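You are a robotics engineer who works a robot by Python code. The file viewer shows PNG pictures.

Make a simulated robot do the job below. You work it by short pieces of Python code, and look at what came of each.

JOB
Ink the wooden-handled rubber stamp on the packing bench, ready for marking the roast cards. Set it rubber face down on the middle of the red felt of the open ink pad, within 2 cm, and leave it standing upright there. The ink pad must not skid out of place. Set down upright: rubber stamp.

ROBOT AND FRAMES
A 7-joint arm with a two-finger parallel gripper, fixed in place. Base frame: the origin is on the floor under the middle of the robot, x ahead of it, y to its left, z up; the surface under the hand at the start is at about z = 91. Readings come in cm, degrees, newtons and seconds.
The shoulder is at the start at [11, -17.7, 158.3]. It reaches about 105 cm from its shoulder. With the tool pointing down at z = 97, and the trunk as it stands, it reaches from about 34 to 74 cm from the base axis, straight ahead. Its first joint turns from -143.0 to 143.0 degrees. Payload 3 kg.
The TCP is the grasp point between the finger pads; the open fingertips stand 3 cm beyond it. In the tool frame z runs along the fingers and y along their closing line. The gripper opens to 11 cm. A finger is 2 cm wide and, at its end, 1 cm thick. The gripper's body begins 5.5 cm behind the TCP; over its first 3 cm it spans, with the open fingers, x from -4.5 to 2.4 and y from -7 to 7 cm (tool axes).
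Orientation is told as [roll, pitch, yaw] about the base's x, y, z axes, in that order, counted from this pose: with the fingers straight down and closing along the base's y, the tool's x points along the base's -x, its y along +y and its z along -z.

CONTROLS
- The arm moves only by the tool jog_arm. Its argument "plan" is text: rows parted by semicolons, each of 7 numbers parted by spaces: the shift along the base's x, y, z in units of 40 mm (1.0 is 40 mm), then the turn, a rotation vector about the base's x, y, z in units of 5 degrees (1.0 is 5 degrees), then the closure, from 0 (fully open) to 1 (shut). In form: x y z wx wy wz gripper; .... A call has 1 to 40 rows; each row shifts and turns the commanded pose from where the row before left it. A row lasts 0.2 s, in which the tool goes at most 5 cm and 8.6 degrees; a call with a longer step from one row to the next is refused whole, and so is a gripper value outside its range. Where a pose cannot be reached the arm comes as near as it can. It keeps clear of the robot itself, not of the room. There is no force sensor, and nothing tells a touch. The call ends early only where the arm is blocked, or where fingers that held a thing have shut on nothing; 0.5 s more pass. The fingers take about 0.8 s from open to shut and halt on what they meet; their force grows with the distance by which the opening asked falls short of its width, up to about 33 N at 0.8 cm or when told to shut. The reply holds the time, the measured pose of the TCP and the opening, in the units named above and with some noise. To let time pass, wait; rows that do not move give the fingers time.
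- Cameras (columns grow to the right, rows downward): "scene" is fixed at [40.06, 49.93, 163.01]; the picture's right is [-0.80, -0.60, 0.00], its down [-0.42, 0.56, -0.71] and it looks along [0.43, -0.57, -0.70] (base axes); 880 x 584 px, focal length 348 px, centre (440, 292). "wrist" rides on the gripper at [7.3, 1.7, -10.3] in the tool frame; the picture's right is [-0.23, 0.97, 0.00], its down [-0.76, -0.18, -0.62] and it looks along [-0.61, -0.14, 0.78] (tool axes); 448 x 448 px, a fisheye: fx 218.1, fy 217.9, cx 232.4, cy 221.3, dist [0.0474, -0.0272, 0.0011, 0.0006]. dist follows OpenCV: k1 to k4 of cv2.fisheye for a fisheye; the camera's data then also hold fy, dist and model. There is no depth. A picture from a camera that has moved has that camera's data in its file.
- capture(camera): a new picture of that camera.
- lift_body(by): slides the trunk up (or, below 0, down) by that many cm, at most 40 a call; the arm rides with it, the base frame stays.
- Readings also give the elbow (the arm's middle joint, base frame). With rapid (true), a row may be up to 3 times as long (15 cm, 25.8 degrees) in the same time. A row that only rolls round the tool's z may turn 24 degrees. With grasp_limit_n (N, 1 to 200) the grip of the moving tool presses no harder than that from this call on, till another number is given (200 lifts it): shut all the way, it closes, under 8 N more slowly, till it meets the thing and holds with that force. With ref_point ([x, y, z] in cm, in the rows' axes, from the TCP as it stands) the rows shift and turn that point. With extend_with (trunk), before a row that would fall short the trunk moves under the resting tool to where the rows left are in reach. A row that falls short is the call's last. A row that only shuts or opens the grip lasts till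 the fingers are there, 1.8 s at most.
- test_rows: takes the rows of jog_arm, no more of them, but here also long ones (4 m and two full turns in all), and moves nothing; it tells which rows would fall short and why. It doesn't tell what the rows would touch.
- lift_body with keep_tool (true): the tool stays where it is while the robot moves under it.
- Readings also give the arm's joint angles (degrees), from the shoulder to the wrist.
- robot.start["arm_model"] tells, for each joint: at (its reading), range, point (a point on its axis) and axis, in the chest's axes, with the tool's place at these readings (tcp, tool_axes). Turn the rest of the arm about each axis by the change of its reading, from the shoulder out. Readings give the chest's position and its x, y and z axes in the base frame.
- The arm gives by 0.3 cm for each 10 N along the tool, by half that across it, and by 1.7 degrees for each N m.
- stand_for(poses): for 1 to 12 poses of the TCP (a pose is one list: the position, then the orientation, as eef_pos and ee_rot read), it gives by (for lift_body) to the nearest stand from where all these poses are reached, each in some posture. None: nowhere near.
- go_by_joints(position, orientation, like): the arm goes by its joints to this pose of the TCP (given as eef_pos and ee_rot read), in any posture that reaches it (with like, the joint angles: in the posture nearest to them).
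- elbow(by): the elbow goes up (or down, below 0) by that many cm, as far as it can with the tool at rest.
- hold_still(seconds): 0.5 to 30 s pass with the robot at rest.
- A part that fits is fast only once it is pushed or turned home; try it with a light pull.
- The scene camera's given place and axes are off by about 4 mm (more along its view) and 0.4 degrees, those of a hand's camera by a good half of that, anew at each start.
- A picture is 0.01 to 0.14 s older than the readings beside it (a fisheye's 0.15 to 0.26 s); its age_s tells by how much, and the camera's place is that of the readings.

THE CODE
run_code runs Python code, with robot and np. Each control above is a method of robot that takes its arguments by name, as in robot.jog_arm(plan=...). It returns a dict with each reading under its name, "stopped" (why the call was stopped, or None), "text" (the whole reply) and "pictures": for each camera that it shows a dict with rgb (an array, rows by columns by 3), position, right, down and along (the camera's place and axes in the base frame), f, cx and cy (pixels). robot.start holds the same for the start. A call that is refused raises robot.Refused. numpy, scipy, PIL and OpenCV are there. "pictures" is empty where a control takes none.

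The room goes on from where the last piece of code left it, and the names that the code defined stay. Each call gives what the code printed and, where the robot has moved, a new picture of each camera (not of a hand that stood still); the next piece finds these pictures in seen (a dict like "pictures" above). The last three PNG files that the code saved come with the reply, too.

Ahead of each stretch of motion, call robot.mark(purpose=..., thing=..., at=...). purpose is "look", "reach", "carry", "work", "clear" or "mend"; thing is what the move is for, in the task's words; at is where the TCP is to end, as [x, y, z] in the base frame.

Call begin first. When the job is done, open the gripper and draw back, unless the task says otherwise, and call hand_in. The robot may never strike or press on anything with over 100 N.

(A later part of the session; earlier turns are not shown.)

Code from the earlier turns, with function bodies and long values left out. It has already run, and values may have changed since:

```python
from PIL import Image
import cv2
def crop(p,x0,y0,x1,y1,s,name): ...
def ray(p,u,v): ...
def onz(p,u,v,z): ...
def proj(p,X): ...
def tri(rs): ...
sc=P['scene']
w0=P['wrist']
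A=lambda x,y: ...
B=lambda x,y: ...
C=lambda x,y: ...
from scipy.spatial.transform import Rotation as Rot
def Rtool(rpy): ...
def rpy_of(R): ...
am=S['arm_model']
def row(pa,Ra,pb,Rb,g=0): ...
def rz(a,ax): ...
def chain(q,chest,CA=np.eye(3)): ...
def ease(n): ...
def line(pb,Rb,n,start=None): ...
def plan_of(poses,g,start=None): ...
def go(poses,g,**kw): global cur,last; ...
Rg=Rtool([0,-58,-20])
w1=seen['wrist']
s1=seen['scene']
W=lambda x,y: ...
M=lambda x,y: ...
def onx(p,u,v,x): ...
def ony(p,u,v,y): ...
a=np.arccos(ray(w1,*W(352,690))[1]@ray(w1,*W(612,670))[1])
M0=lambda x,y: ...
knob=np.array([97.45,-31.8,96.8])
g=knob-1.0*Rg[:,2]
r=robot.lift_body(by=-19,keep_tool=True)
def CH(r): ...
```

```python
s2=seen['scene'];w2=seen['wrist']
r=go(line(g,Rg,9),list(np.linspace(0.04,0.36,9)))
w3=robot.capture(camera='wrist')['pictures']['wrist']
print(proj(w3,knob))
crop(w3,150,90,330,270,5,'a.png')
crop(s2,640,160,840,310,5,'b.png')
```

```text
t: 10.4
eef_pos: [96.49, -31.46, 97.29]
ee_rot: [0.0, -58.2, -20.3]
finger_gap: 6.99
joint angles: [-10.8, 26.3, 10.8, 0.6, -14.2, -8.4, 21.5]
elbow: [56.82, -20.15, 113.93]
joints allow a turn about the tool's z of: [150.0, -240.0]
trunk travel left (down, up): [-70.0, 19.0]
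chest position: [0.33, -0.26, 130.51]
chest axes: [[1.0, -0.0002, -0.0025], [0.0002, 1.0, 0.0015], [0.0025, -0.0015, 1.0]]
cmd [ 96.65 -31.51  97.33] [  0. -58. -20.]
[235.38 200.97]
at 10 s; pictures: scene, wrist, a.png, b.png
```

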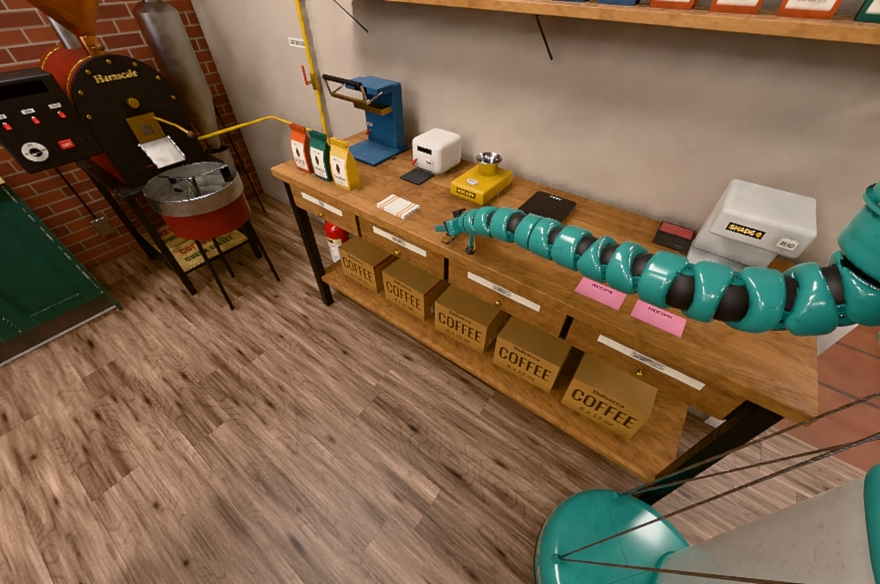

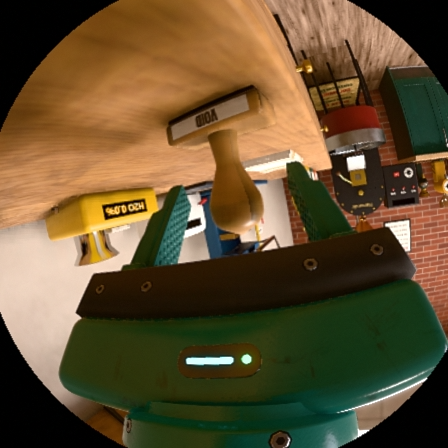

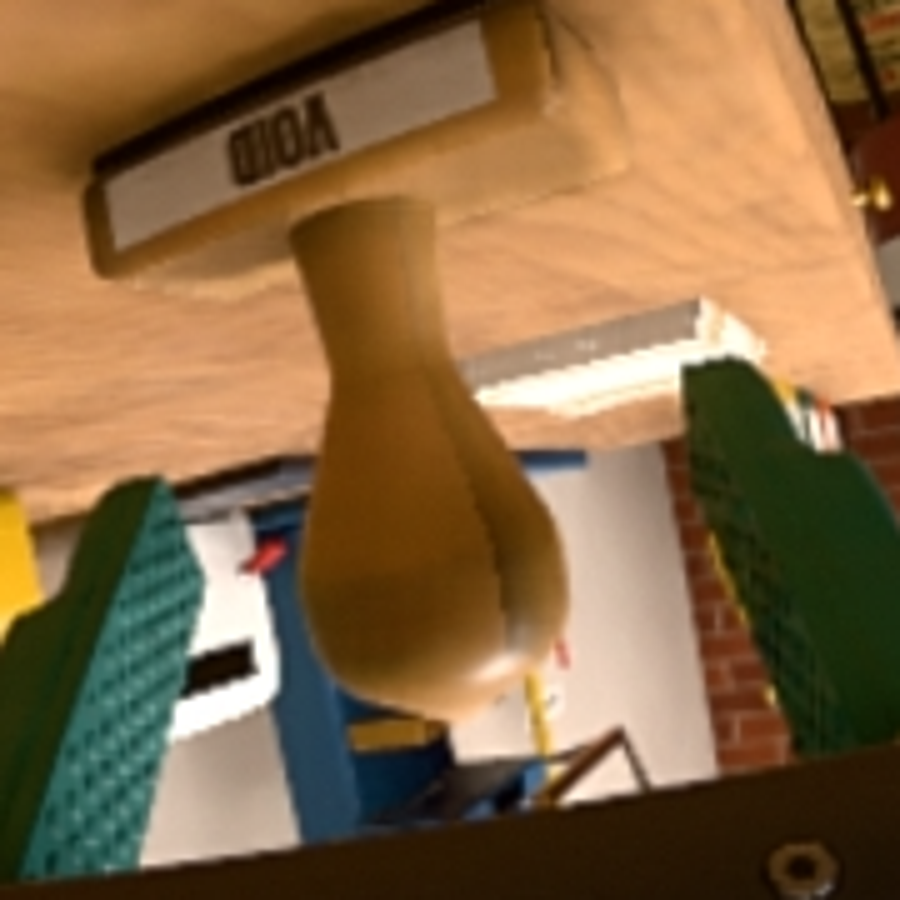

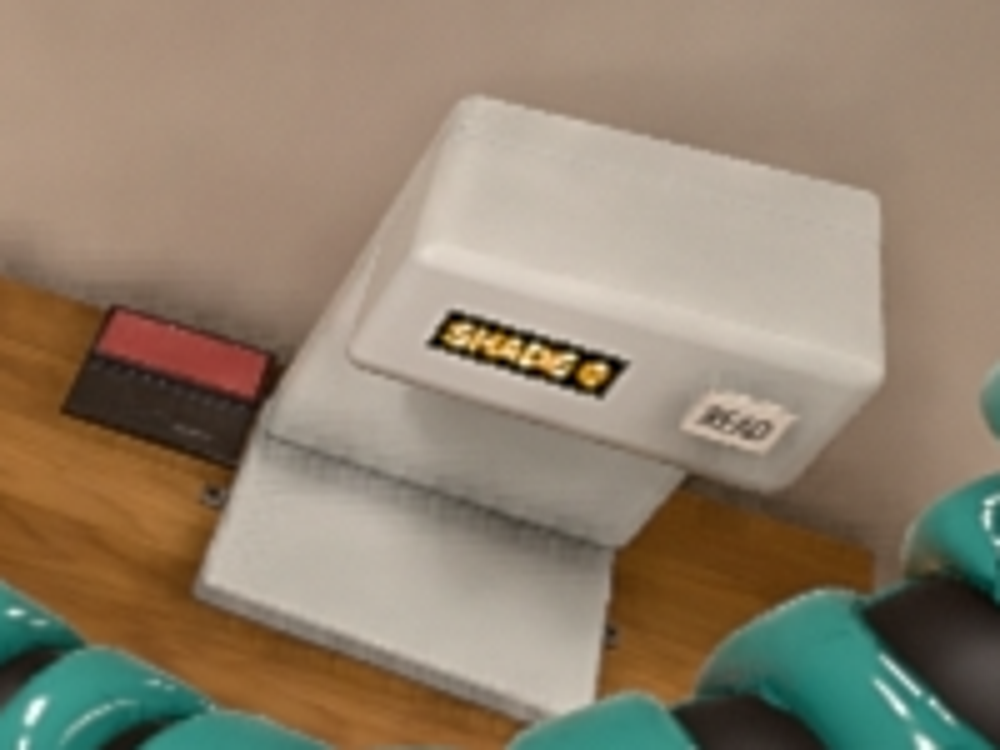

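```python
V=lambda x,y:(150+x/5-.5,90+y/5-.5)
pm=np.array(r['eef_pos']);Rm=Rtool(r['ee_rot'])
for n,a,b in [('knob',(482,680),(435,590)),('top',(510,818),(460,722)),('c1',(147,298),(95,160)),('c2',(160,403),(105,277)),('label',(340,268),(283,140)),('labcorner',(533,225),(497,97))]:
    X,e=tri([ray(w1,*W(*a)),ray(w3,*V(*b))]);print(n,X,np.array(e),Rm.T@(X-pm))
im=cv2.resize(w3['rgb'][70:270,130:350],None,fx=5,fy=5,interpolation=cv2.INTER_CUBIC).copy()
for y in(-3.5,3.5):
  for x in(-1,0,1):
    for z in (0,1,3):
        q=proj(w3,pm+Rm@np.array([x,y,z]));cv2.circle(im,tuple(((q+.5-[130,70])*5).astype(int)),4,(255,0,255),-1)
for z in(0,1):
    q=proj(w3,pm+Rm@np.array([0,0,z]));cv2.circle(im,tuple(((q+.5-[130,70])*5).astype(int)),4,(255,0,255),-1)
Image.fromarray(im).save('a.png')
```

```text
knob [ 96.34 -31.29  97.16] [0.03 0.03] [ 0.22  0.11 -0.1 ]
top [ 96.72 -31.47  98.79] [0.01 0.01] [-1.39  0.07 -0.6 ]
c1 [ 95.78 -34.55  90.82] [0.01 0.01] [ 5.28 -3.15  3.76]
c2 [ 95.44 -34.42  92.54] [0.02 0.02] [ 4.01 -3.14  2.53]
label [ 95.55 -31.64  91.77] [0.04 0.04] [ 5.12 -0.5   2.21]
labcorner [ 95.12 -28.96  92.43] [0.05 0.05] [5.26 1.87 0.73]
at 10 s; pictures: a.png
```

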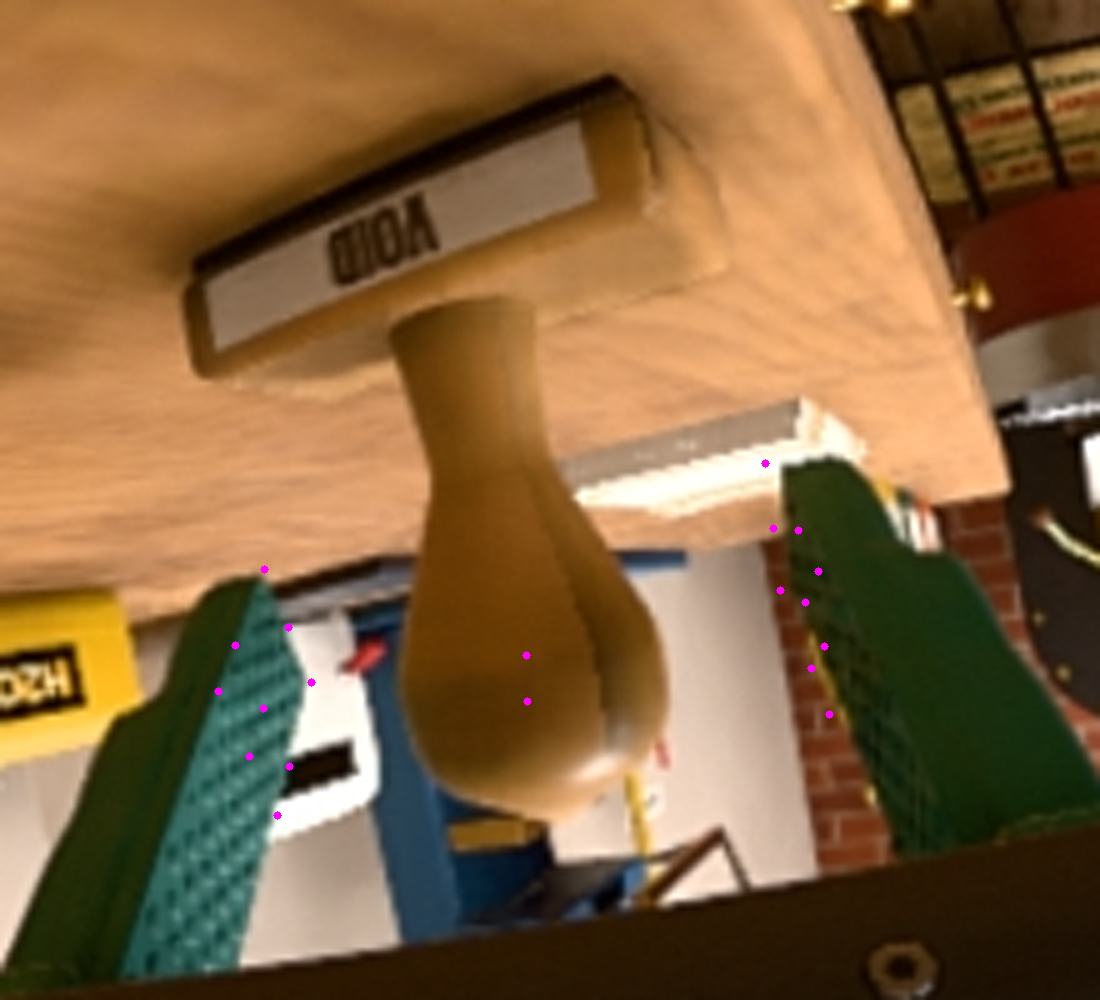

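```python
crop(sc,220,140,320,240,9,'a.png')
crop(sc,790,260,880,400,7,'b.png')
```

```text
at 10 s; pictures: a.png, b.png
```

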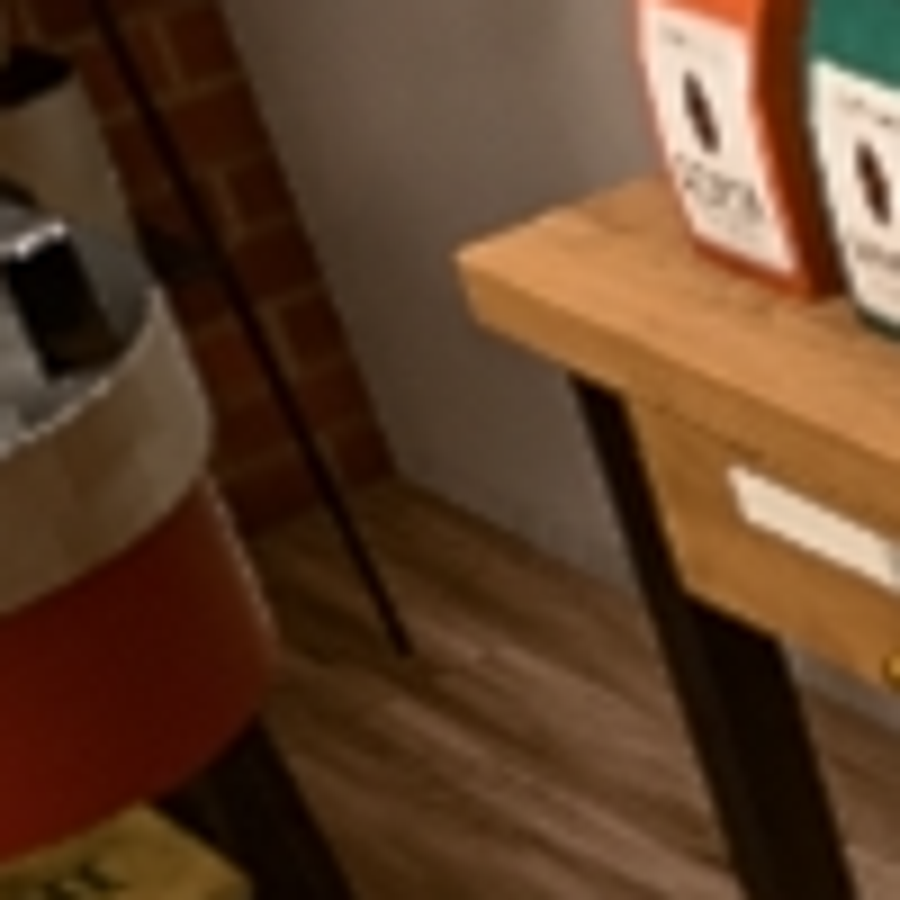

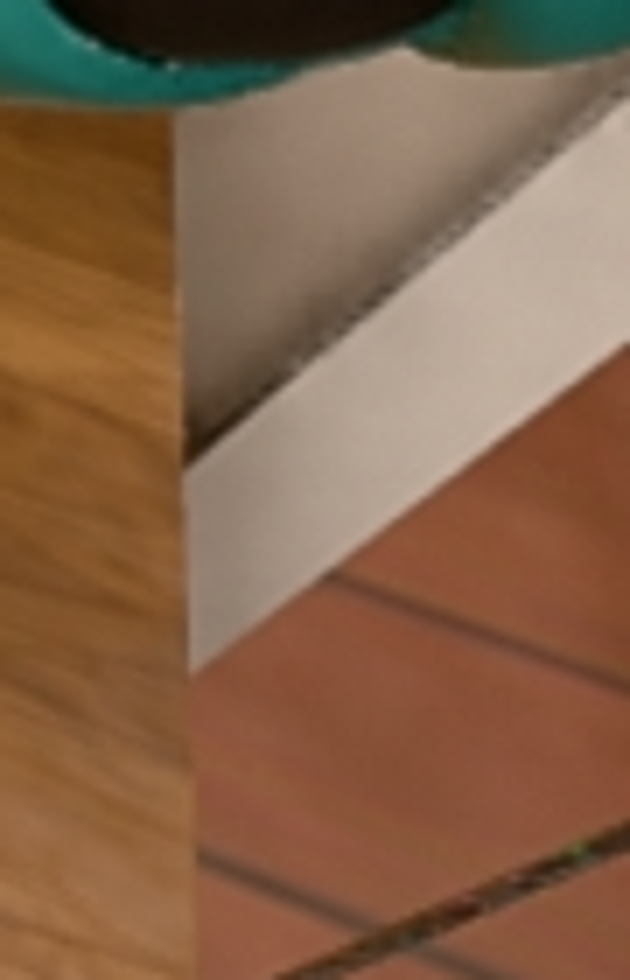

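```python
for q in [(403,480),(630,595),(890,735)]:print(onz(sc,220+q[0]/9-.5,140+q[1]/9-.5,0))
print(onz(sc,220+457/9-.5,140+255/9-.5,90.8))
for q in [(0,295),(600,600),(320,150),(480,205),(880,335)]: print(onz(sc,*C(*q),90.8))
for q in [(0,275),(700,482),(872,553)]:print(onz(s2,*M(*q),90.8))
print(onz(sc,817,407,90.8))
D=lambda x,y:(x/8-.5,20+y/8-.5)
for q in [(110,838),(195,1035)]:print('w',onz(w0,*D(*q),90.8))
for q in [(60,213),(100,263)]:print('w',onz(w0,*q,90.8))
print('felt',tri([ray(sc,*B(340,262)),ray(w0,*D(112,812))]),tri([ray(sc,*B(292,357)),ray(w0,*D(262,665))]))
```

```text
[350.66 -89.17   0.  ]
[312.42 -89.35   0.  ]
[271.93 -88.63   0.  ]
[196.01 -26.89  90.8 ]
[137.39 -27.21  90.8 ]
[ 52.92 -23.18  90.8 ]
[128.46 -88.8   90.8 ]
[ 99.08 -87.31  90.8 ]
[ 43.17 -86.23  90.8 ]
[ 48.4  -88.02  90.8 ]
[  4.53 -89.51  90.8 ]
[ -4.48 -87.35  90.8 ]
[ -4.5  -29.72  90.8 ]
w [ 39.53 -88.56  90.8 ]
w [ 44.81 -88.67  90.8 ]
w [ 59.55 -89.02  90.8 ]
w [ 74.37 -88.48  90.8 ]
felt (array([ 39.93, -85.19,  92.72]), [np.float64(0.33881903413976083), np.float64(0.3388190341397881)]) (array([ 39.84, -79.2 ,  92.57]), [np.float64(0.35435993099139534), np.float64(0.3543599309913825)])
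at 10 s; pictures: none, as the robot has not moved
```

```python
r=robot.jog_arm(plan='0 0 0 0 0 0 1',grasp_limit_n=22);print(r['text'])
rg=r
w4=robot.capture(camera='wrist')['pictures']['wrist']
crop(w4,150,70,330,250,5,'a.png')
if 2.4<r['finger_gap']<3.6:
    robot.mark(purpose='carry',thing='rubber stamp',at=[35.0,-82.3,99.0])
    r=robot.lift_body(by=11);print(r['text'])
    w5=robot.capture(camera='wrist')['pictures']['wrist']
    crop(w5,150,70,330,250,5,'b.png')
```

```text
t: 12.4
eef_pos: [96.51, -31.51, 97.32]
ee_rot: [0.3, -58.0, -20.5]
finger_gap: 3.05
joint angles: [-10.3, 26.3, 10.6, 0.6, -14.4, -8.4, 21.8]
elbow: [57.05, -20.07, 114.04]
joints allow a turn about the tool's z of: [150.0, -240.0]
trunk travel left (down, up): [-70.0, 19.0]
chest position: [0.31, -0.26, 130.51]
chest axes: [[1.0, 0.0, -0.0023], [0.0, 1.0, 0.0015], [0.0023, -0.0015, 1.0]]
t: 14.3
eef_pos: [96.44, -31.55, 108.35]
ee_rot: [-0.1, -57.9, -19.9]
finger_gap: 3.05
joint angles: [-11.0, 26.3, 11.1, 0.5, -13.0, -8.2, 20.2]
elbow: [56.61, -20.12, 125.02]
trunk travel left (down, up): [-81.0, 8.0]
chest position: [0.33, -0.2, 141.82]
chest axes: [[1.0, -0.0002, -0.0026], [0.0002, 1.0, 0.0014], [0.0026, -0.0014, 1.0]]
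at 14 s; pictures: scene, wrist, a.png, b.png
```

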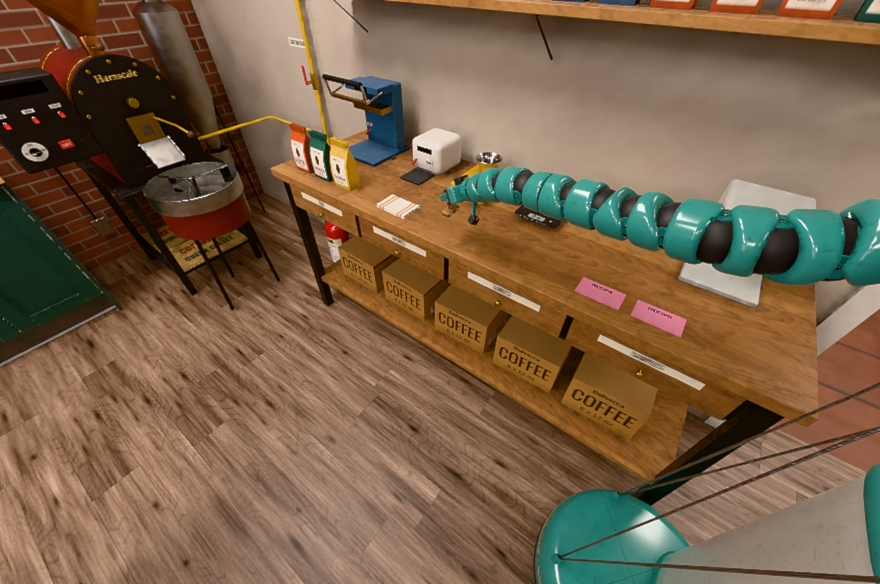

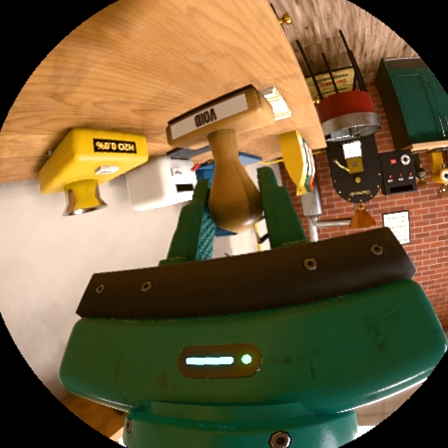

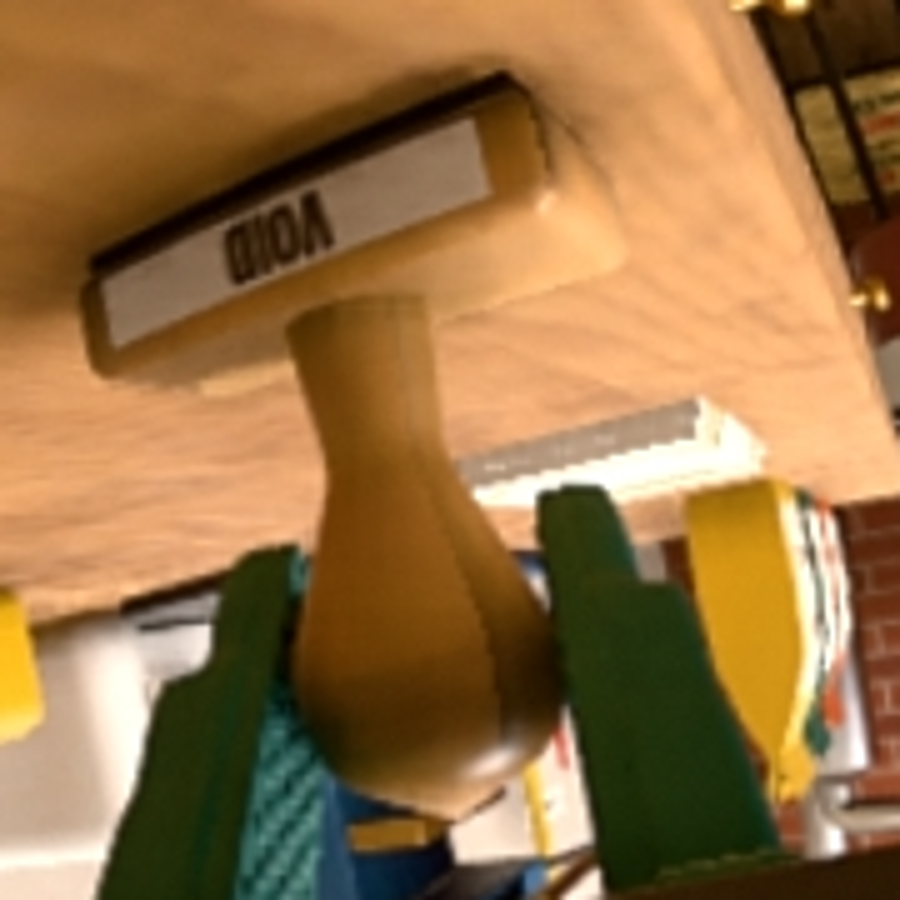

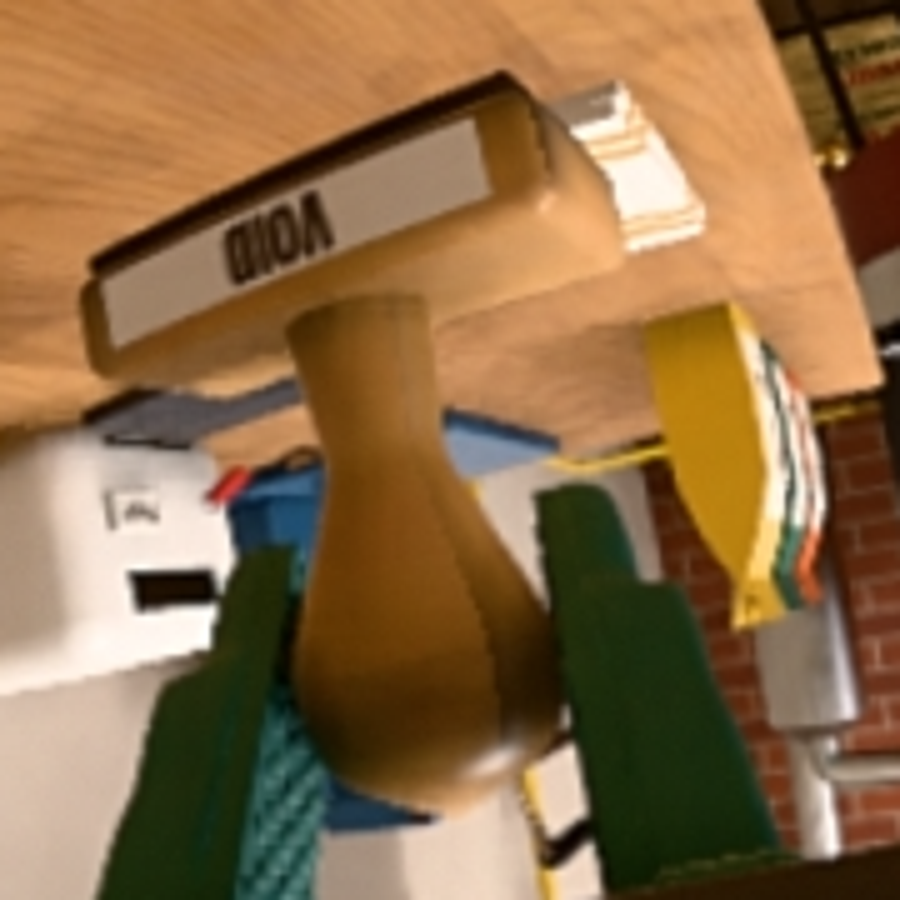

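```python
cur=[np.array(r['eef_pos'])+[0.1,0,0],Rg.copy()]
def ik_path(q,poses,chest,CA,wts=None):
    q=np.array(q,float);out=[];lo,hi=np.array(am['range']).T
    Wt=np.ones(7) if wts is None else np.array(wts)
    for p,R in poses:
        for it in range(30):
            L,Rq=chain(q,chest,CA)
            e=np.r_[p-L[-1],20*Rot.from_matrix(R@Rq.T).as_rotvec()]
            if np.linalg.norm(e)<.02:break
            J=np.zeros((6,7))
            for j in range(7):
                d=q.copy();d[j]+=.01;L2,R2=chain(d,chest,CA)
                J[:,j]=np.r_[L2[-1]-L[-1],20*Rot.from_matrix(R2@Rq.T).as_rotvec()]/.01
            J=J*Wt
            q=np.clip(q+Wt*(J.T@np.linalg.solve(J@J.T+.002*np.eye(6),e))*.6,lo,hi)
        out.append((q.copy(),L,np.linalg.norm(e)))
    return out
def dbox(p,lo=np.array([9,-85,90]),hi=np.array([29.4,-55,116])): return np.linalg.norm(np.maximum(0,np.maximum(lo-p,p-hi)),axis=-1)
Rp=Rtool([0,-58,-122]);place=np.array([35.3,-82.2,99.0])
hd=np.array([Rp[0,2],Rp[1,2],0]);hd/=np.linalg.norm(hd)
prep=place-11*hd+[0,0,6]
def bez(cps,s):
    c=[np.array(x,float) for x in cps]
    while len(c)>1:c=[a+(b-a)*s for a,b in zip(c,c[1:])]
    return c[0]
cps=[cur[0],[82,-48,108.3],prep-14*hd+[4,0,2],prep]
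carry=[(bez(cps,s),Rtool([0,-58,-20-102*s])) for s in ease(26)]
fin=line(place,Rp,6,start=carry[-1])
print(prep,robot.test_rows(plan=plan_of(carry+fin,1))['text'])
for wts in (None,[1,1/1.7,1/1.4,1/2,1,1/1.7,1]):
    o=ik_path(r['joint angles'],carry+fin,r['chest position'],np.array(r['chest axes']).T,wts)
    for q,L,e in o[5::5]+[o[-1]]: print(q.round(0),L[-1],round(e,2),dbox(L[:-1]).min().round(1),L[:-2,2].min().round(1))
    print(o[-1][1])
cor=np.array([place+Rp@np.array([x,y,z]) for x in(-4.5,2.4) for y in(-7,7) for z in(-5.5,-8.5)]+[place+Rp@np.array([7.3,1.7,-10.3])]);print(cor)
```

```text
[ 41.13 -72.87 105.  ] every row is in reach
[-14.  20.  15.   9. -11. -16.  31.] [ 90.42 -37.59 108.27] 0.01 38.0 118.6
[-11.  13.  21.  18. -11. -26.  51.] [ 75.3  -48.95 107.78] 0.01 29.3 112.8
[  2.   9.  24.  23. -11. -34.  66.] [ 56.72 -60.94 106.7 ] 0.02 20.5 111.0
[  7.  10.  26.  20. -13. -35.  74.] [ 44.57 -69.68 105.52] 0.01 15.6 112.1
[  6.  12.  27.  16. -16. -34.  77.] [ 41.14 -72.86 105.  ] 0.02 14.8 113.5
[ 11.  17.  25.   6. -28. -23.  80.] [ 35.69 -81.56  99.41] 0.02 11.7 109.7
[ 13.  18.  24.   5. -30. -22.  81.] [ 35.3  -82.19  99.01] 0.01 11.4 109.3
[[ 11.11 -17.54 150.34]
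 [ 11.09 -17.53 141.89]
 [ 13.   -17.97 135.67]
 [ 16.65 -18.8  130.33]
 [ 21.71 -19.96 126.39]
 [ 25.72 -23.62 122.78]
 [ 27.99 -29.14 120.15]
 [ 30.6  -34.72 118.01]
 [ 33.53 -40.31 116.37]
 [ 36.75 -45.86 115.24]
 [ 40.24 -51.34 114.63]
 [ 43.4  -56.29 114.09]
 [ 44.85 -62.36 112.21]
 [ 44.06 -68.16 109.34]
 [ 41.36 -72.48 106.16]
 [ 35.3  -82.19  99.01]]
[-24.  22.  22.   5.  -9. -13.  29.] [ 90.42 -37.59 108.27] 0.01 40.8 118.6
[-37.  12.  36.  11.   7. -22.  56.] [ 75.43 -48.51 107.24] 0.75 31.5 117.0
[-12.   7.  36.  20.  10. -33.  76.] [ 56.72 -60.94 106.68] 0.03 19.1 115.0
[ -7.   8.  36.  16.   4. -34.  81.] [ 44.57 -69.68 105.51] 0.01 15.5 115.1
[ -8.  11.  34.  11.  -7. -31.  80.] [ 41.13 -72.86 105.  ] 0.02 16.2 115.3
[ 11.  17.  25.   6. -28. -22.  80.] [ 35.69 -81.57  99.41] 0.01 11.8 109.7
[ 13.  18.  24.   5. -30. -22.  81.] [ 35.3  -82.19  99.01] 0.02 11.4 109.3
[[ 11.11 -17.54 150.34]
 [ 11.09 -17.53 141.89]
 [ 12.99 -17.97 135.67]
 [ 16.63 -18.81 130.32]
 [ 21.67 -19.98 126.36]
 [ 25.68 -23.64 122.74]
 [ 27.93 -29.16 120.1 ]
 [ 30.54 -34.73 117.95]
 [ 33.47 -40.32 116.3 ]
 [ 36.71 -45.87 115.18]
 [ 40.21 -51.34 114.6 ]
 [ 43.38 -56.28 114.07]
 [ 44.85 -62.36 112.21]
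 [ 44.06 -68.16 109.34]
 [ 41.36 -72.48 106.16]
 [ 35.3  -82.19  99.01]]
[[ 30.57 -76.56 105.73]
 [ 31.92 -74.4  107.32]
 [ 42.44 -83.98 105.73]
 [ 43.79 -81.82 107.32]
 [ 32.51 -73.46  99.88]
 [ 33.86 -71.3  101.47]
 [ 44.38 -80.88  99.88]
 [ 45.73 -78.72 101.47]
 [ 43.42 -72.41  98.27]]
at 14 s; pictures: scene, wrist
```

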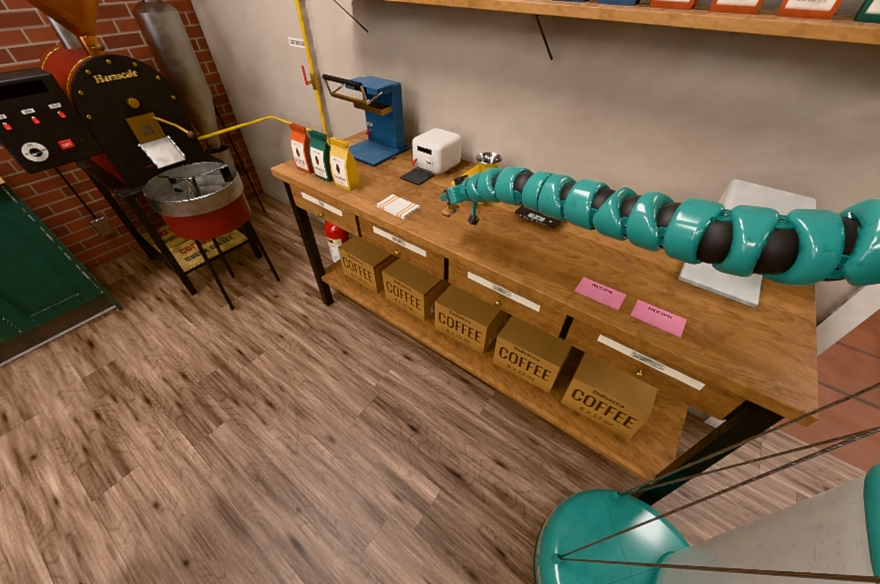

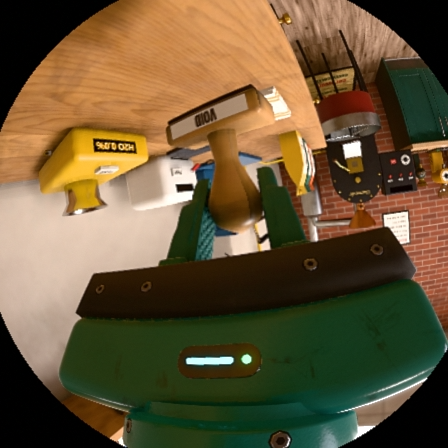

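```python
Rp=Rtool([0,-58,-128])
hd=np.array([Rp[0,2],Rp[1,2],0]);hd/=np.linalg.norm(hd)
prep=place-8*hd+[0,0,6]
cps=[cur[0],[82,-48,108.3],prep-14*hd+[4,0,2],prep]
carry=[(bez(cps,s),Rtool([0,-58,-20-108*s])) for s in ease(26)]
fin=line(place,Rp,6,start=carry[-1])
t=robot.test_rows(plan=plan_of(carry+fin,1))['text'];print(t)
if 'every row is in' in t:
    robot.mark(purpose='carry',thing='rubber stamp',at=[float(x) for x in place])
    r=go(carry,1);print(CH(r),dbox(CH(r)).min())
    w6=robot.capture(camera='wrist')['pictures']['wrist']
    crop(w6,120,40,320,240,5,'a.png')
```

```text
every row is in reach
t: 19.9
eef_pos: [40.26, -75.95, 105.0]
ee_rot: [-0.7, -58.2, -127.4]
finger_gap: 3.05
joint angles: [0.7, 16.7, 28.0, 8.4, -25.2, -29.4, 80.2]
elbow: [39.75, -42.03, 117.45]
joints allow a turn about the tool's z of: [100.0, -300.0]
trunk travel left (down, up): [-81.0, 8.0]
chest position: [0.28, -0.35, 141.85]
chest axes: [[1.0, 0.0001, -0.0016], [-0.0001, 1.0, 0.0027], [0.0016, -0.0027, 1.0]]
cmd [ 40.23 -75.9  105.  ] [   0.  -58. -128.]
[[ 11.06 -17.7  150.36]
 [ 11.04 -17.68 141.91]
 [ 12.91 -17.69 135.66]
 [ 16.49 -17.71 130.21]
 [ 21.48 -17.76 126.02]
 [ 25.85 -20.87 122.31]
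 [ 28.58 -26.3  119.95]
 [ 31.89 -31.68 118.35]
 [ 35.71 -36.9  117.54]
 [ 39.97 -41.85 117.53]
 [ 44.56 -46.41 118.33]
 [ 48.71 -50.53 119.05]
 [ 50.96 -56.57 118.05]
 [ 50.28 -62.53 115.49]
 [ 47.12 -66.53 112.33]
 [ 40.02 -75.53 105.2 ]] 10.62391004791506
at 20 s; pictures: scene, wrist, a.png
```

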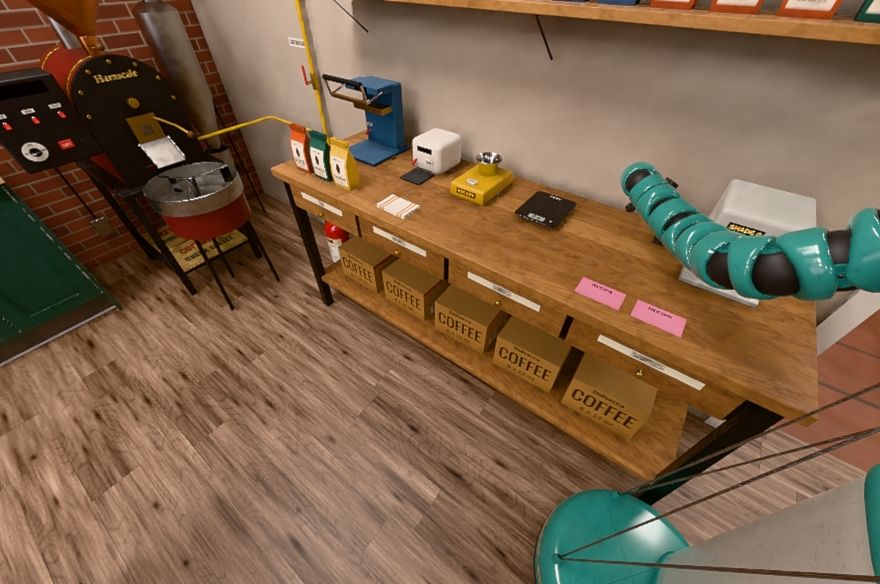

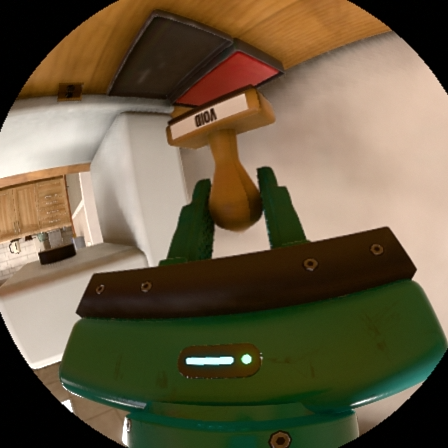

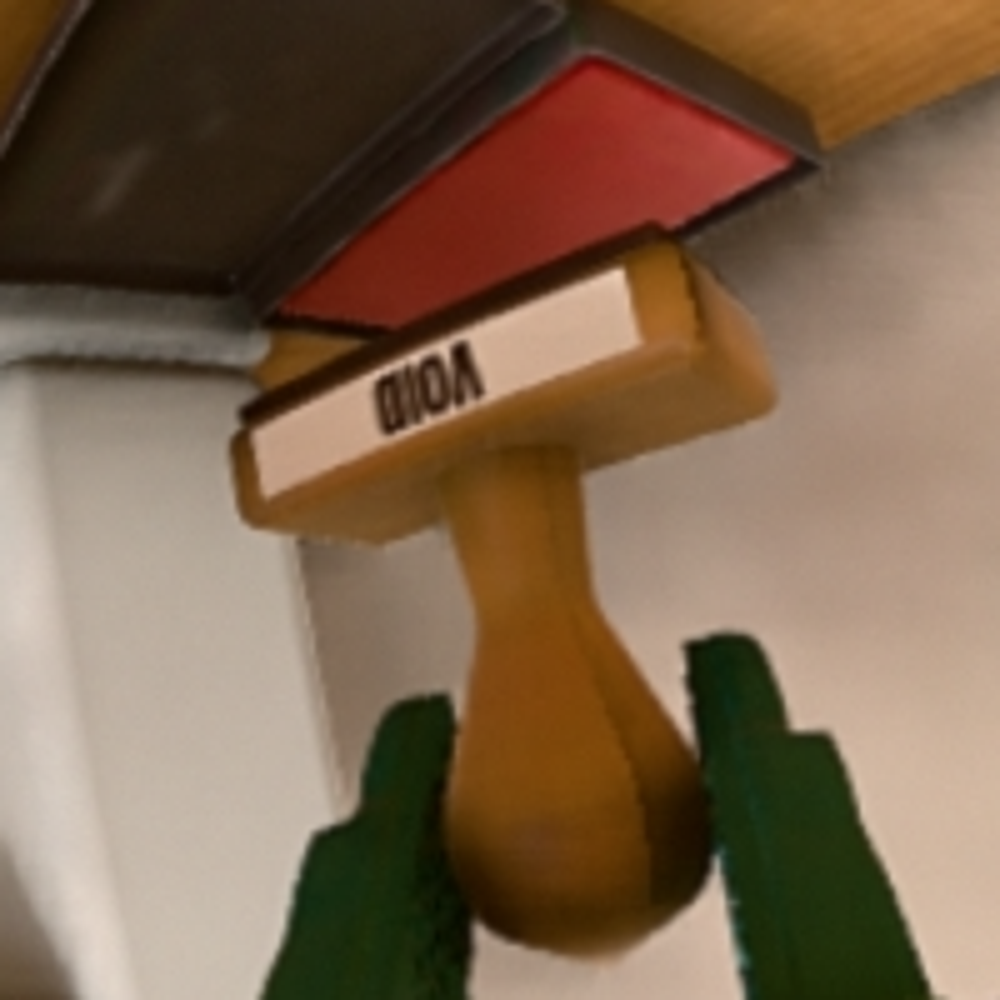

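```python
E=lambda x,y:(120+x/5-.5,40+y/5-.5)
fr=[ray(sc,*B(292,357)),ray(w0,*D(262,665)),ray(w6,*E(592,58))]
bk=[ray(sc,*B(340,262)),ray(w0,*D(112,812)),ray(w6,*E(798,160))]
fl=[ray(sc,*B(668,478)),ray(w6,*E(275,312))]
for rs in (fr,fr[1:],[fr[0],fr[2]],bk,bk[1:],[bk[0],bk[2]],fl):
    X,e=tri(rs);print(X,np.array(e))
for z in(91.8,92.1,92.4):print([onz(w6,*E(*q),z) for q in[(592,58),(798,160),(275,312)]])
print('tin corner bottom',onz(w6,*E(806,112),90.8),'top',[onz(w6,*E(822,165),z) for z in (91.8,92.1,92.4)])
print('bench edge',onz(w6,*E(830,148),90.8),onz(w6,*E(1000,78),90.8))
print('bolt',tri([ray(sc,*M0(112,494)),ray(w6,70,92)]))
print('col',tri([ray(s2,*M(268,430)),ray(w6,*E(20,365))]))
crop(w6,0,0,300,130,4,'a.png');crop(w6,0,100,220,400,4,'b.png')
```

```text
[ 39.76 -80.43  91.8 ] [0.38 0.49 0.24]
[ 38.86 -81.97  90.48] [0.14 0.14]
[ 40.03 -80.43  91.84] [0.19 0.19]
[ 39.87 -86.58  91.91] [0.34 0.46 0.21]
[ 39.05 -88.52  90.66] [0.16 0.16]
[ 40.14 -86.46  91.95] [0.15 0.15]
[ 29.96 -80.42  91.88] [0.2 0.2]
[array([ 39.8 , -80.73,  91.8 ]), array([ 39.9 , -86.97,  91.8 ]), array([ 29.51, -80.78,  91.8 ])]
[array([ 40.03, -80.4 ,  92.1 ]), array([ 40.12, -86.49,  92.1 ]), array([ 29.99, -80.45,  92.1 ])]
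[array([ 40.26, -80.08,  92.4 ]), array([ 40.35, -86.01,  92.4 ]), array([ 30.47, -80.13,  92.4 ])]
tin corner bottom [ 40.42 -86.96  90.8 ] top [array([ 40.11, -87.6 ,  91.8 ]), array([ 40.34, -87.1 ,  92.1 ]), array([ 40.56, -86.61,  92.4 ])]
bench edge [ 39.93 -88.72  90.8 ] [ 44.16 -88.98  90.8 ]
bolt (array([ 29.88, -68.9 ,  91.1 ]), [np.float64(0.3641919799996863), np.float64(0.3641919799997186)])
col (array([ 28.73, -74.76,  93.09]), [np.float64(0.09579955823247739), np.float64(0.09579955823252322)])
at 20 s; pictures: a.png, b.png
```

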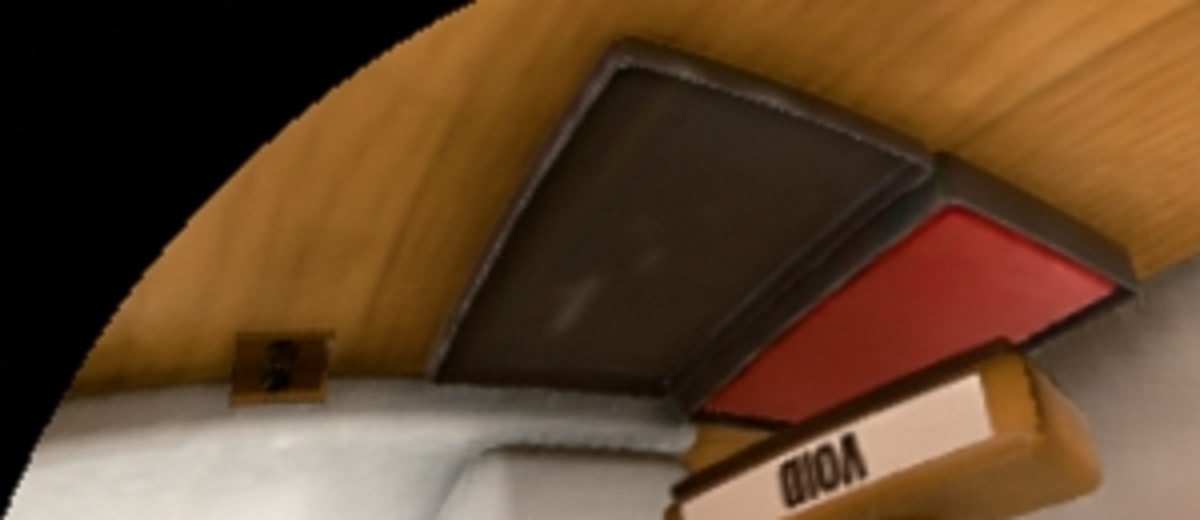

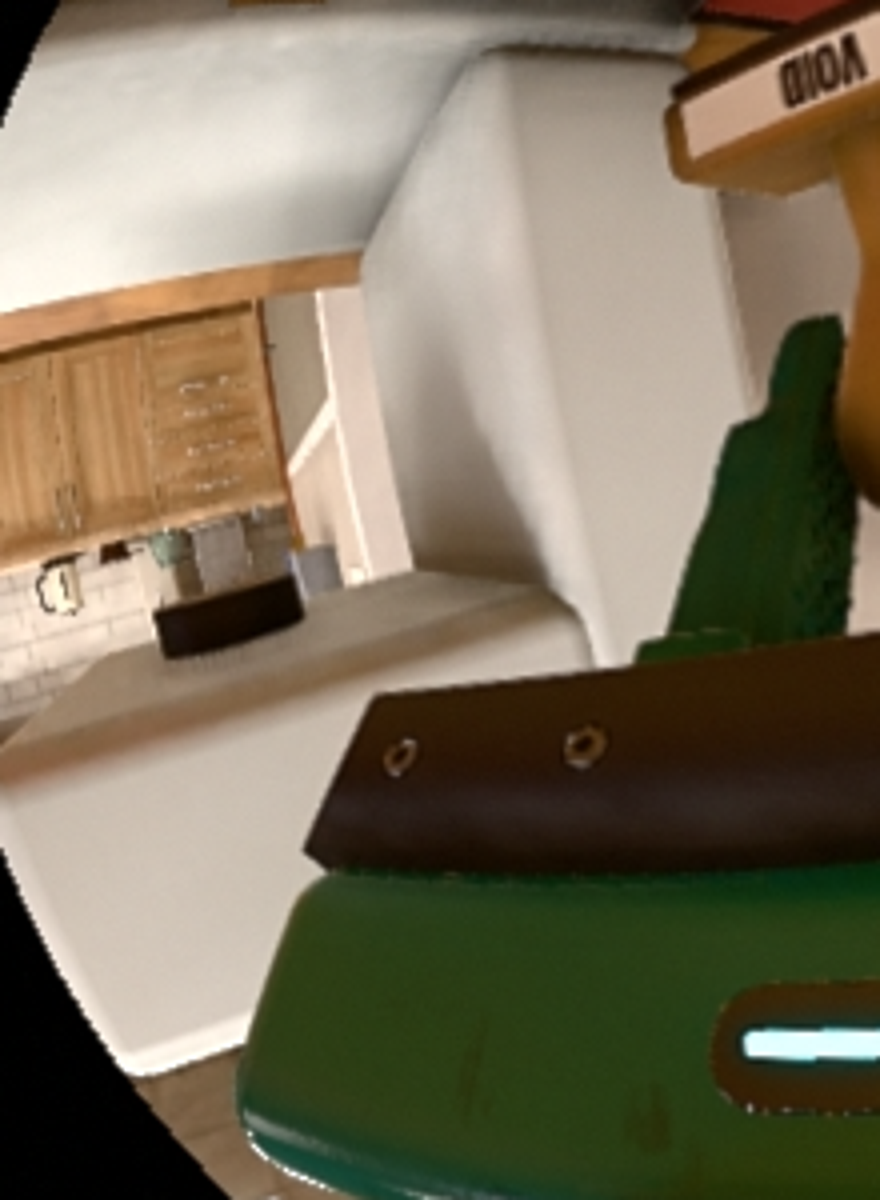

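```python
place=np.array([35.4,-83.0,98.5])
hov=place+[0,0,1.2]
cps=[cur[0],place+[0.5,0.7,4.5],hov]
ps=[(bez(cps,s),Rp) for s in ease(10)]
o=ik_path(r['joint angles'],ps,r['chest position'],np.array(r['chest axes']).T)
print(o[-1][0],dbox(o[-1][1]))
t=robot.test_rows(plan=plan_of(ps+[(place-[0,0,.5],Rp)],1))['text'];print(t)
if 'every row is in' in t and dbox(o[-1][1][:-1]).min()>9:
    robot.mark(purpose='carry',thing='rubber stamp',at=[float(x) for x in place])
    r=go(ps,1);print(dbox(CH(r)))
    w7=robot.capture(camera='wrist')['pictures']['wrist']
    crop(w7,120,20,340,200,5,'a.png')
```

```text
[ 22.19  20.81  18.26   3.38 -42.87 -22.75  87.19] [50.71 45.43 41.49 37.9  34.76 30.09 24.28 18.8  14.33 12.06 13.19 16.17
 17.37 16.18 13.05  6.  ]
every row is in reach
t: 22.3
eef_pos: [35.41, -83.03, 99.75]
ee_rot: [-0.7, -58.1, -127.4]
finger_gap: 3.05
joint angles: [19.6, 20.2, 19.9, 3.9, -40.4, -23.0, 85.7]
elbow: [38.9, -47.45, 117.22]
joints allow a turn about the tool's z of: [90.0, -300.0]
trunk travel left (down, up): [-81.0, 8.0]
chest position: [0.27, -0.4, 141.85]
chest axes: [[1.0, -0.0001, -0.0015], [0.0001, 1.0, 0.003], [0.0015, -0.003, 1.0]]
cmd [ 35.4 -83.   99.7] [   0.  -58. -128.]
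[50.67 45.39 41.54 38.12 35.19 30.58 24.73 19.17 14.55 12.02 12.9  15.83
 17.03 15.83 12.69  5.62]
at 22 s; pictures: scene, wrist, a.png
```

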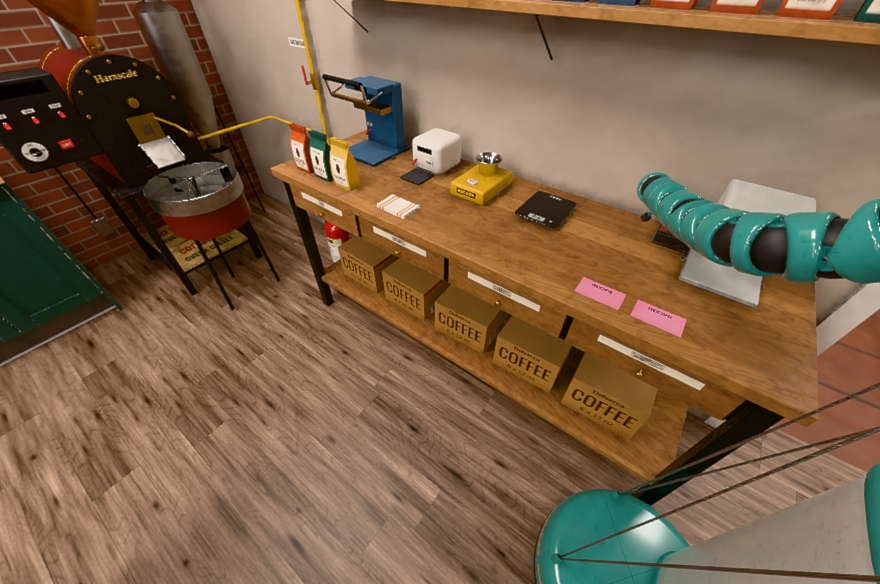

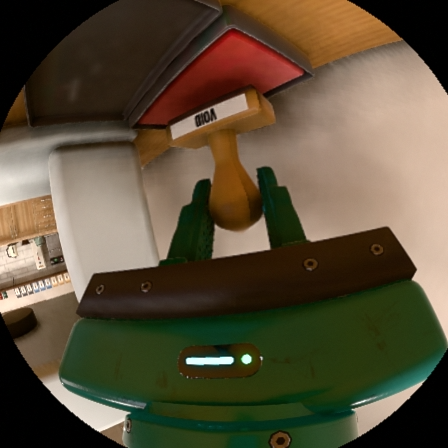

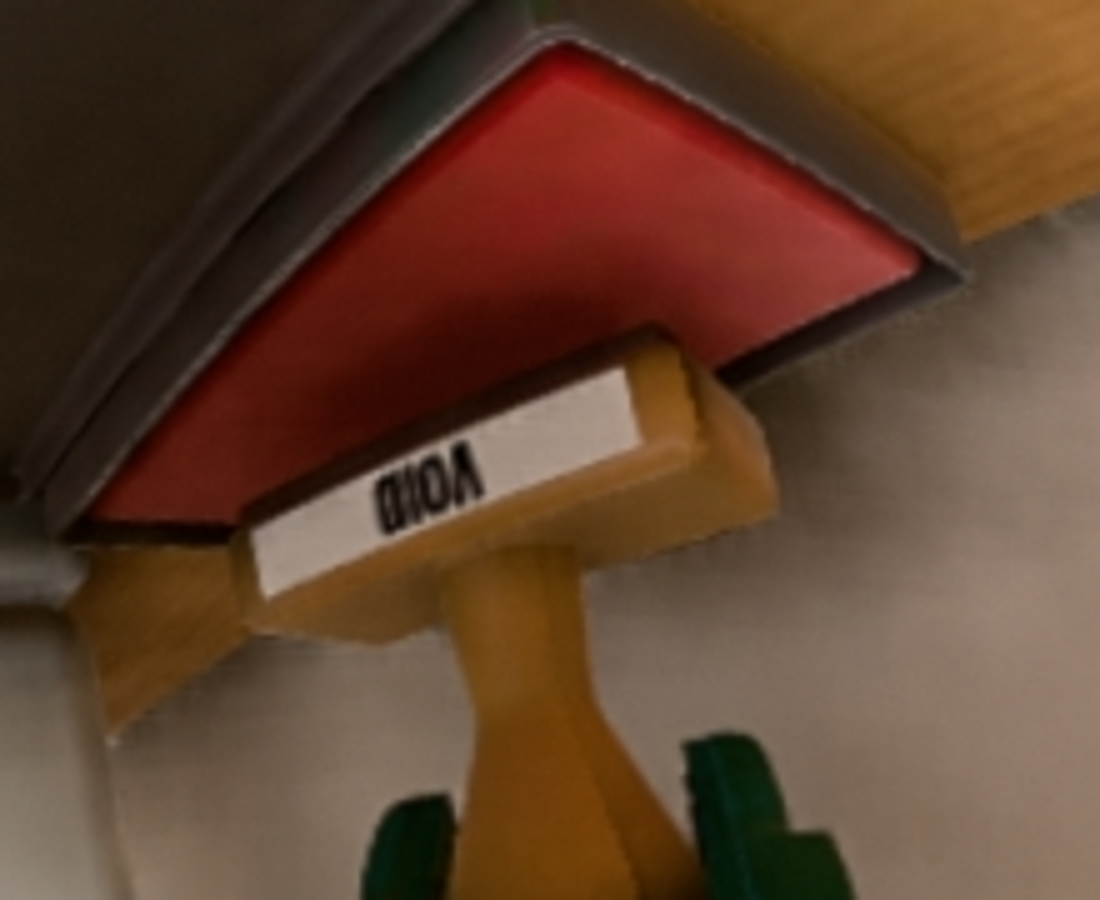

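```python
F=lambda x,y:(120+x/5-.5,20+y/5-.5)
for n,a,b in [('fr low',(592,58),(562,45)),('fr top',(594,72),(566,78)),('bk',(798,160),(920,267)),('fl',(275,312),(85,518)),('tin',(822,165),(968,277)),('tinb',(806,112),(945,195))]:
    X,e=tri([ray(w6,*E(*a)),ray(w7,*F(*b))]);print(n,X,np.array(e))
for z in(91.8,92.,92.2,92.4):print([onz(w7,*F(*q),z) for q in[(566,78),(918,270),(90,518)]])
pm7=np.array(r['eef_pos']);Rm7=Rtool(r['ee_rot']);pg=np.array(rg['eef_pos']);Rgm=Rtool(rg['ee_rot'])
G=lambda x,y:(150+x/5-.5,70+y/5-.5)
for zb in (90.7,90.85,91):
  for q in[(91,260),(503,72)]:
    X=onz(w4,*G(*q),zb);print(X,pm7+Rm7@Rgm.T@(X-pg))
print('stamp axis now',Rm7@Rgm.T@[0,0,100])
```

```text
fr low [ 40.01 -80.37  92.11] [0.04 0.04]
fr top [ 39.65 -80.82  92.  ] [0.04 0.04]
bk [ 39.82 -87.09  91.8 ] [0.07 0.07]
fl [ 30.35 -80.23  92.37] [0.05 0.05]
tin [ 40.54 -86.61  92.46] [0.06 0.06]
tinb [ 40.7  -86.31  91.38] [0.12 0.12]
[array([ 39.48, -80.98,  91.8 ]), array([ 39.69, -87.27,  91.8 ]), array([ 29.06, -80.89,  91.8 ])]
[array([ 39.61, -80.8 ,  92.  ]), array([ 39.82, -86.91,  92.  ]), array([ 29.48, -80.71,  92.  ])]
[array([ 39.74, -80.61,  92.2 ]), array([ 39.94, -86.54,  92.2 ]), array([ 29.9 , -80.52,  92.2 ])]
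[array([ 39.87, -80.42,  92.4 ]), array([ 40.07, -86.18,  92.4 ]), array([ 30.33, -80.34,  92.4 ])]
[ 96.08 -34.99  90.7 ] [ 32.17 -81.53  93.16]
[ 96.02 -28.92  90.7 ] [ 37.97 -83.32  93.11]
[ 95.8  -34.76  90.85] [ 32.47 -81.34  93.31]
[ 95.75 -28.84  90.85] [ 38.13 -83.09  93.26]
[ 95.53 -34.53  91.  ] [ 32.78 -81.15  93.46]
[ 95.48 -28.76  91.  ] [ 38.29 -82.86  93.41]
stamp axis now [  0.84  -0.43 100.  ]
at 22 s; pictures: none, as the robot has not moved
```

```python
ax=Rm7@Rgm.T@[0,0,1];Rc=Rot.from_rotvec(0.7*np.cross(ax,[0,0,1])).as_matrix()@Rp
place=np.array([35.35,-83.05,98.42])
robot.mark(purpose='carry',thing='rubber stamp',at=[float(x) for x in place])
r=go(line(place,Rc,6),1)
w8=robot.capture(camera='wrist')['pictures']['wrist']
crop(w8,120,20,340,200,5,'a.png')
```

```text
t: 23.7
eef_pos: [35.18, -83.06, 98.67]
ee_rot: [0.4, -58.0, -128.3]
finger_gap: 3.05
joint angles: [22.2, 20.2, 18.2, 3.8, -41.8, -22.8, 87.5]
elbow: [38.39, -48.02, 116.4]
joints allow a turn about the tool's z of: [90.0, -300.0]
trunk travel left (down, up): [-81.0, 8.0]
chest position: [0.23, -0.29, 141.88]
chest axes: [[1.0, 0.0001, -0.0011], [-0.0001, 1.0, 0.0021], [0.0011, -0.0021, 1.0]]
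cmd [ 35.35 -83.05  98.42] [   0.7   -57.93 -128.59]
at 24 s; pictures: scene, wrist, a.png
```

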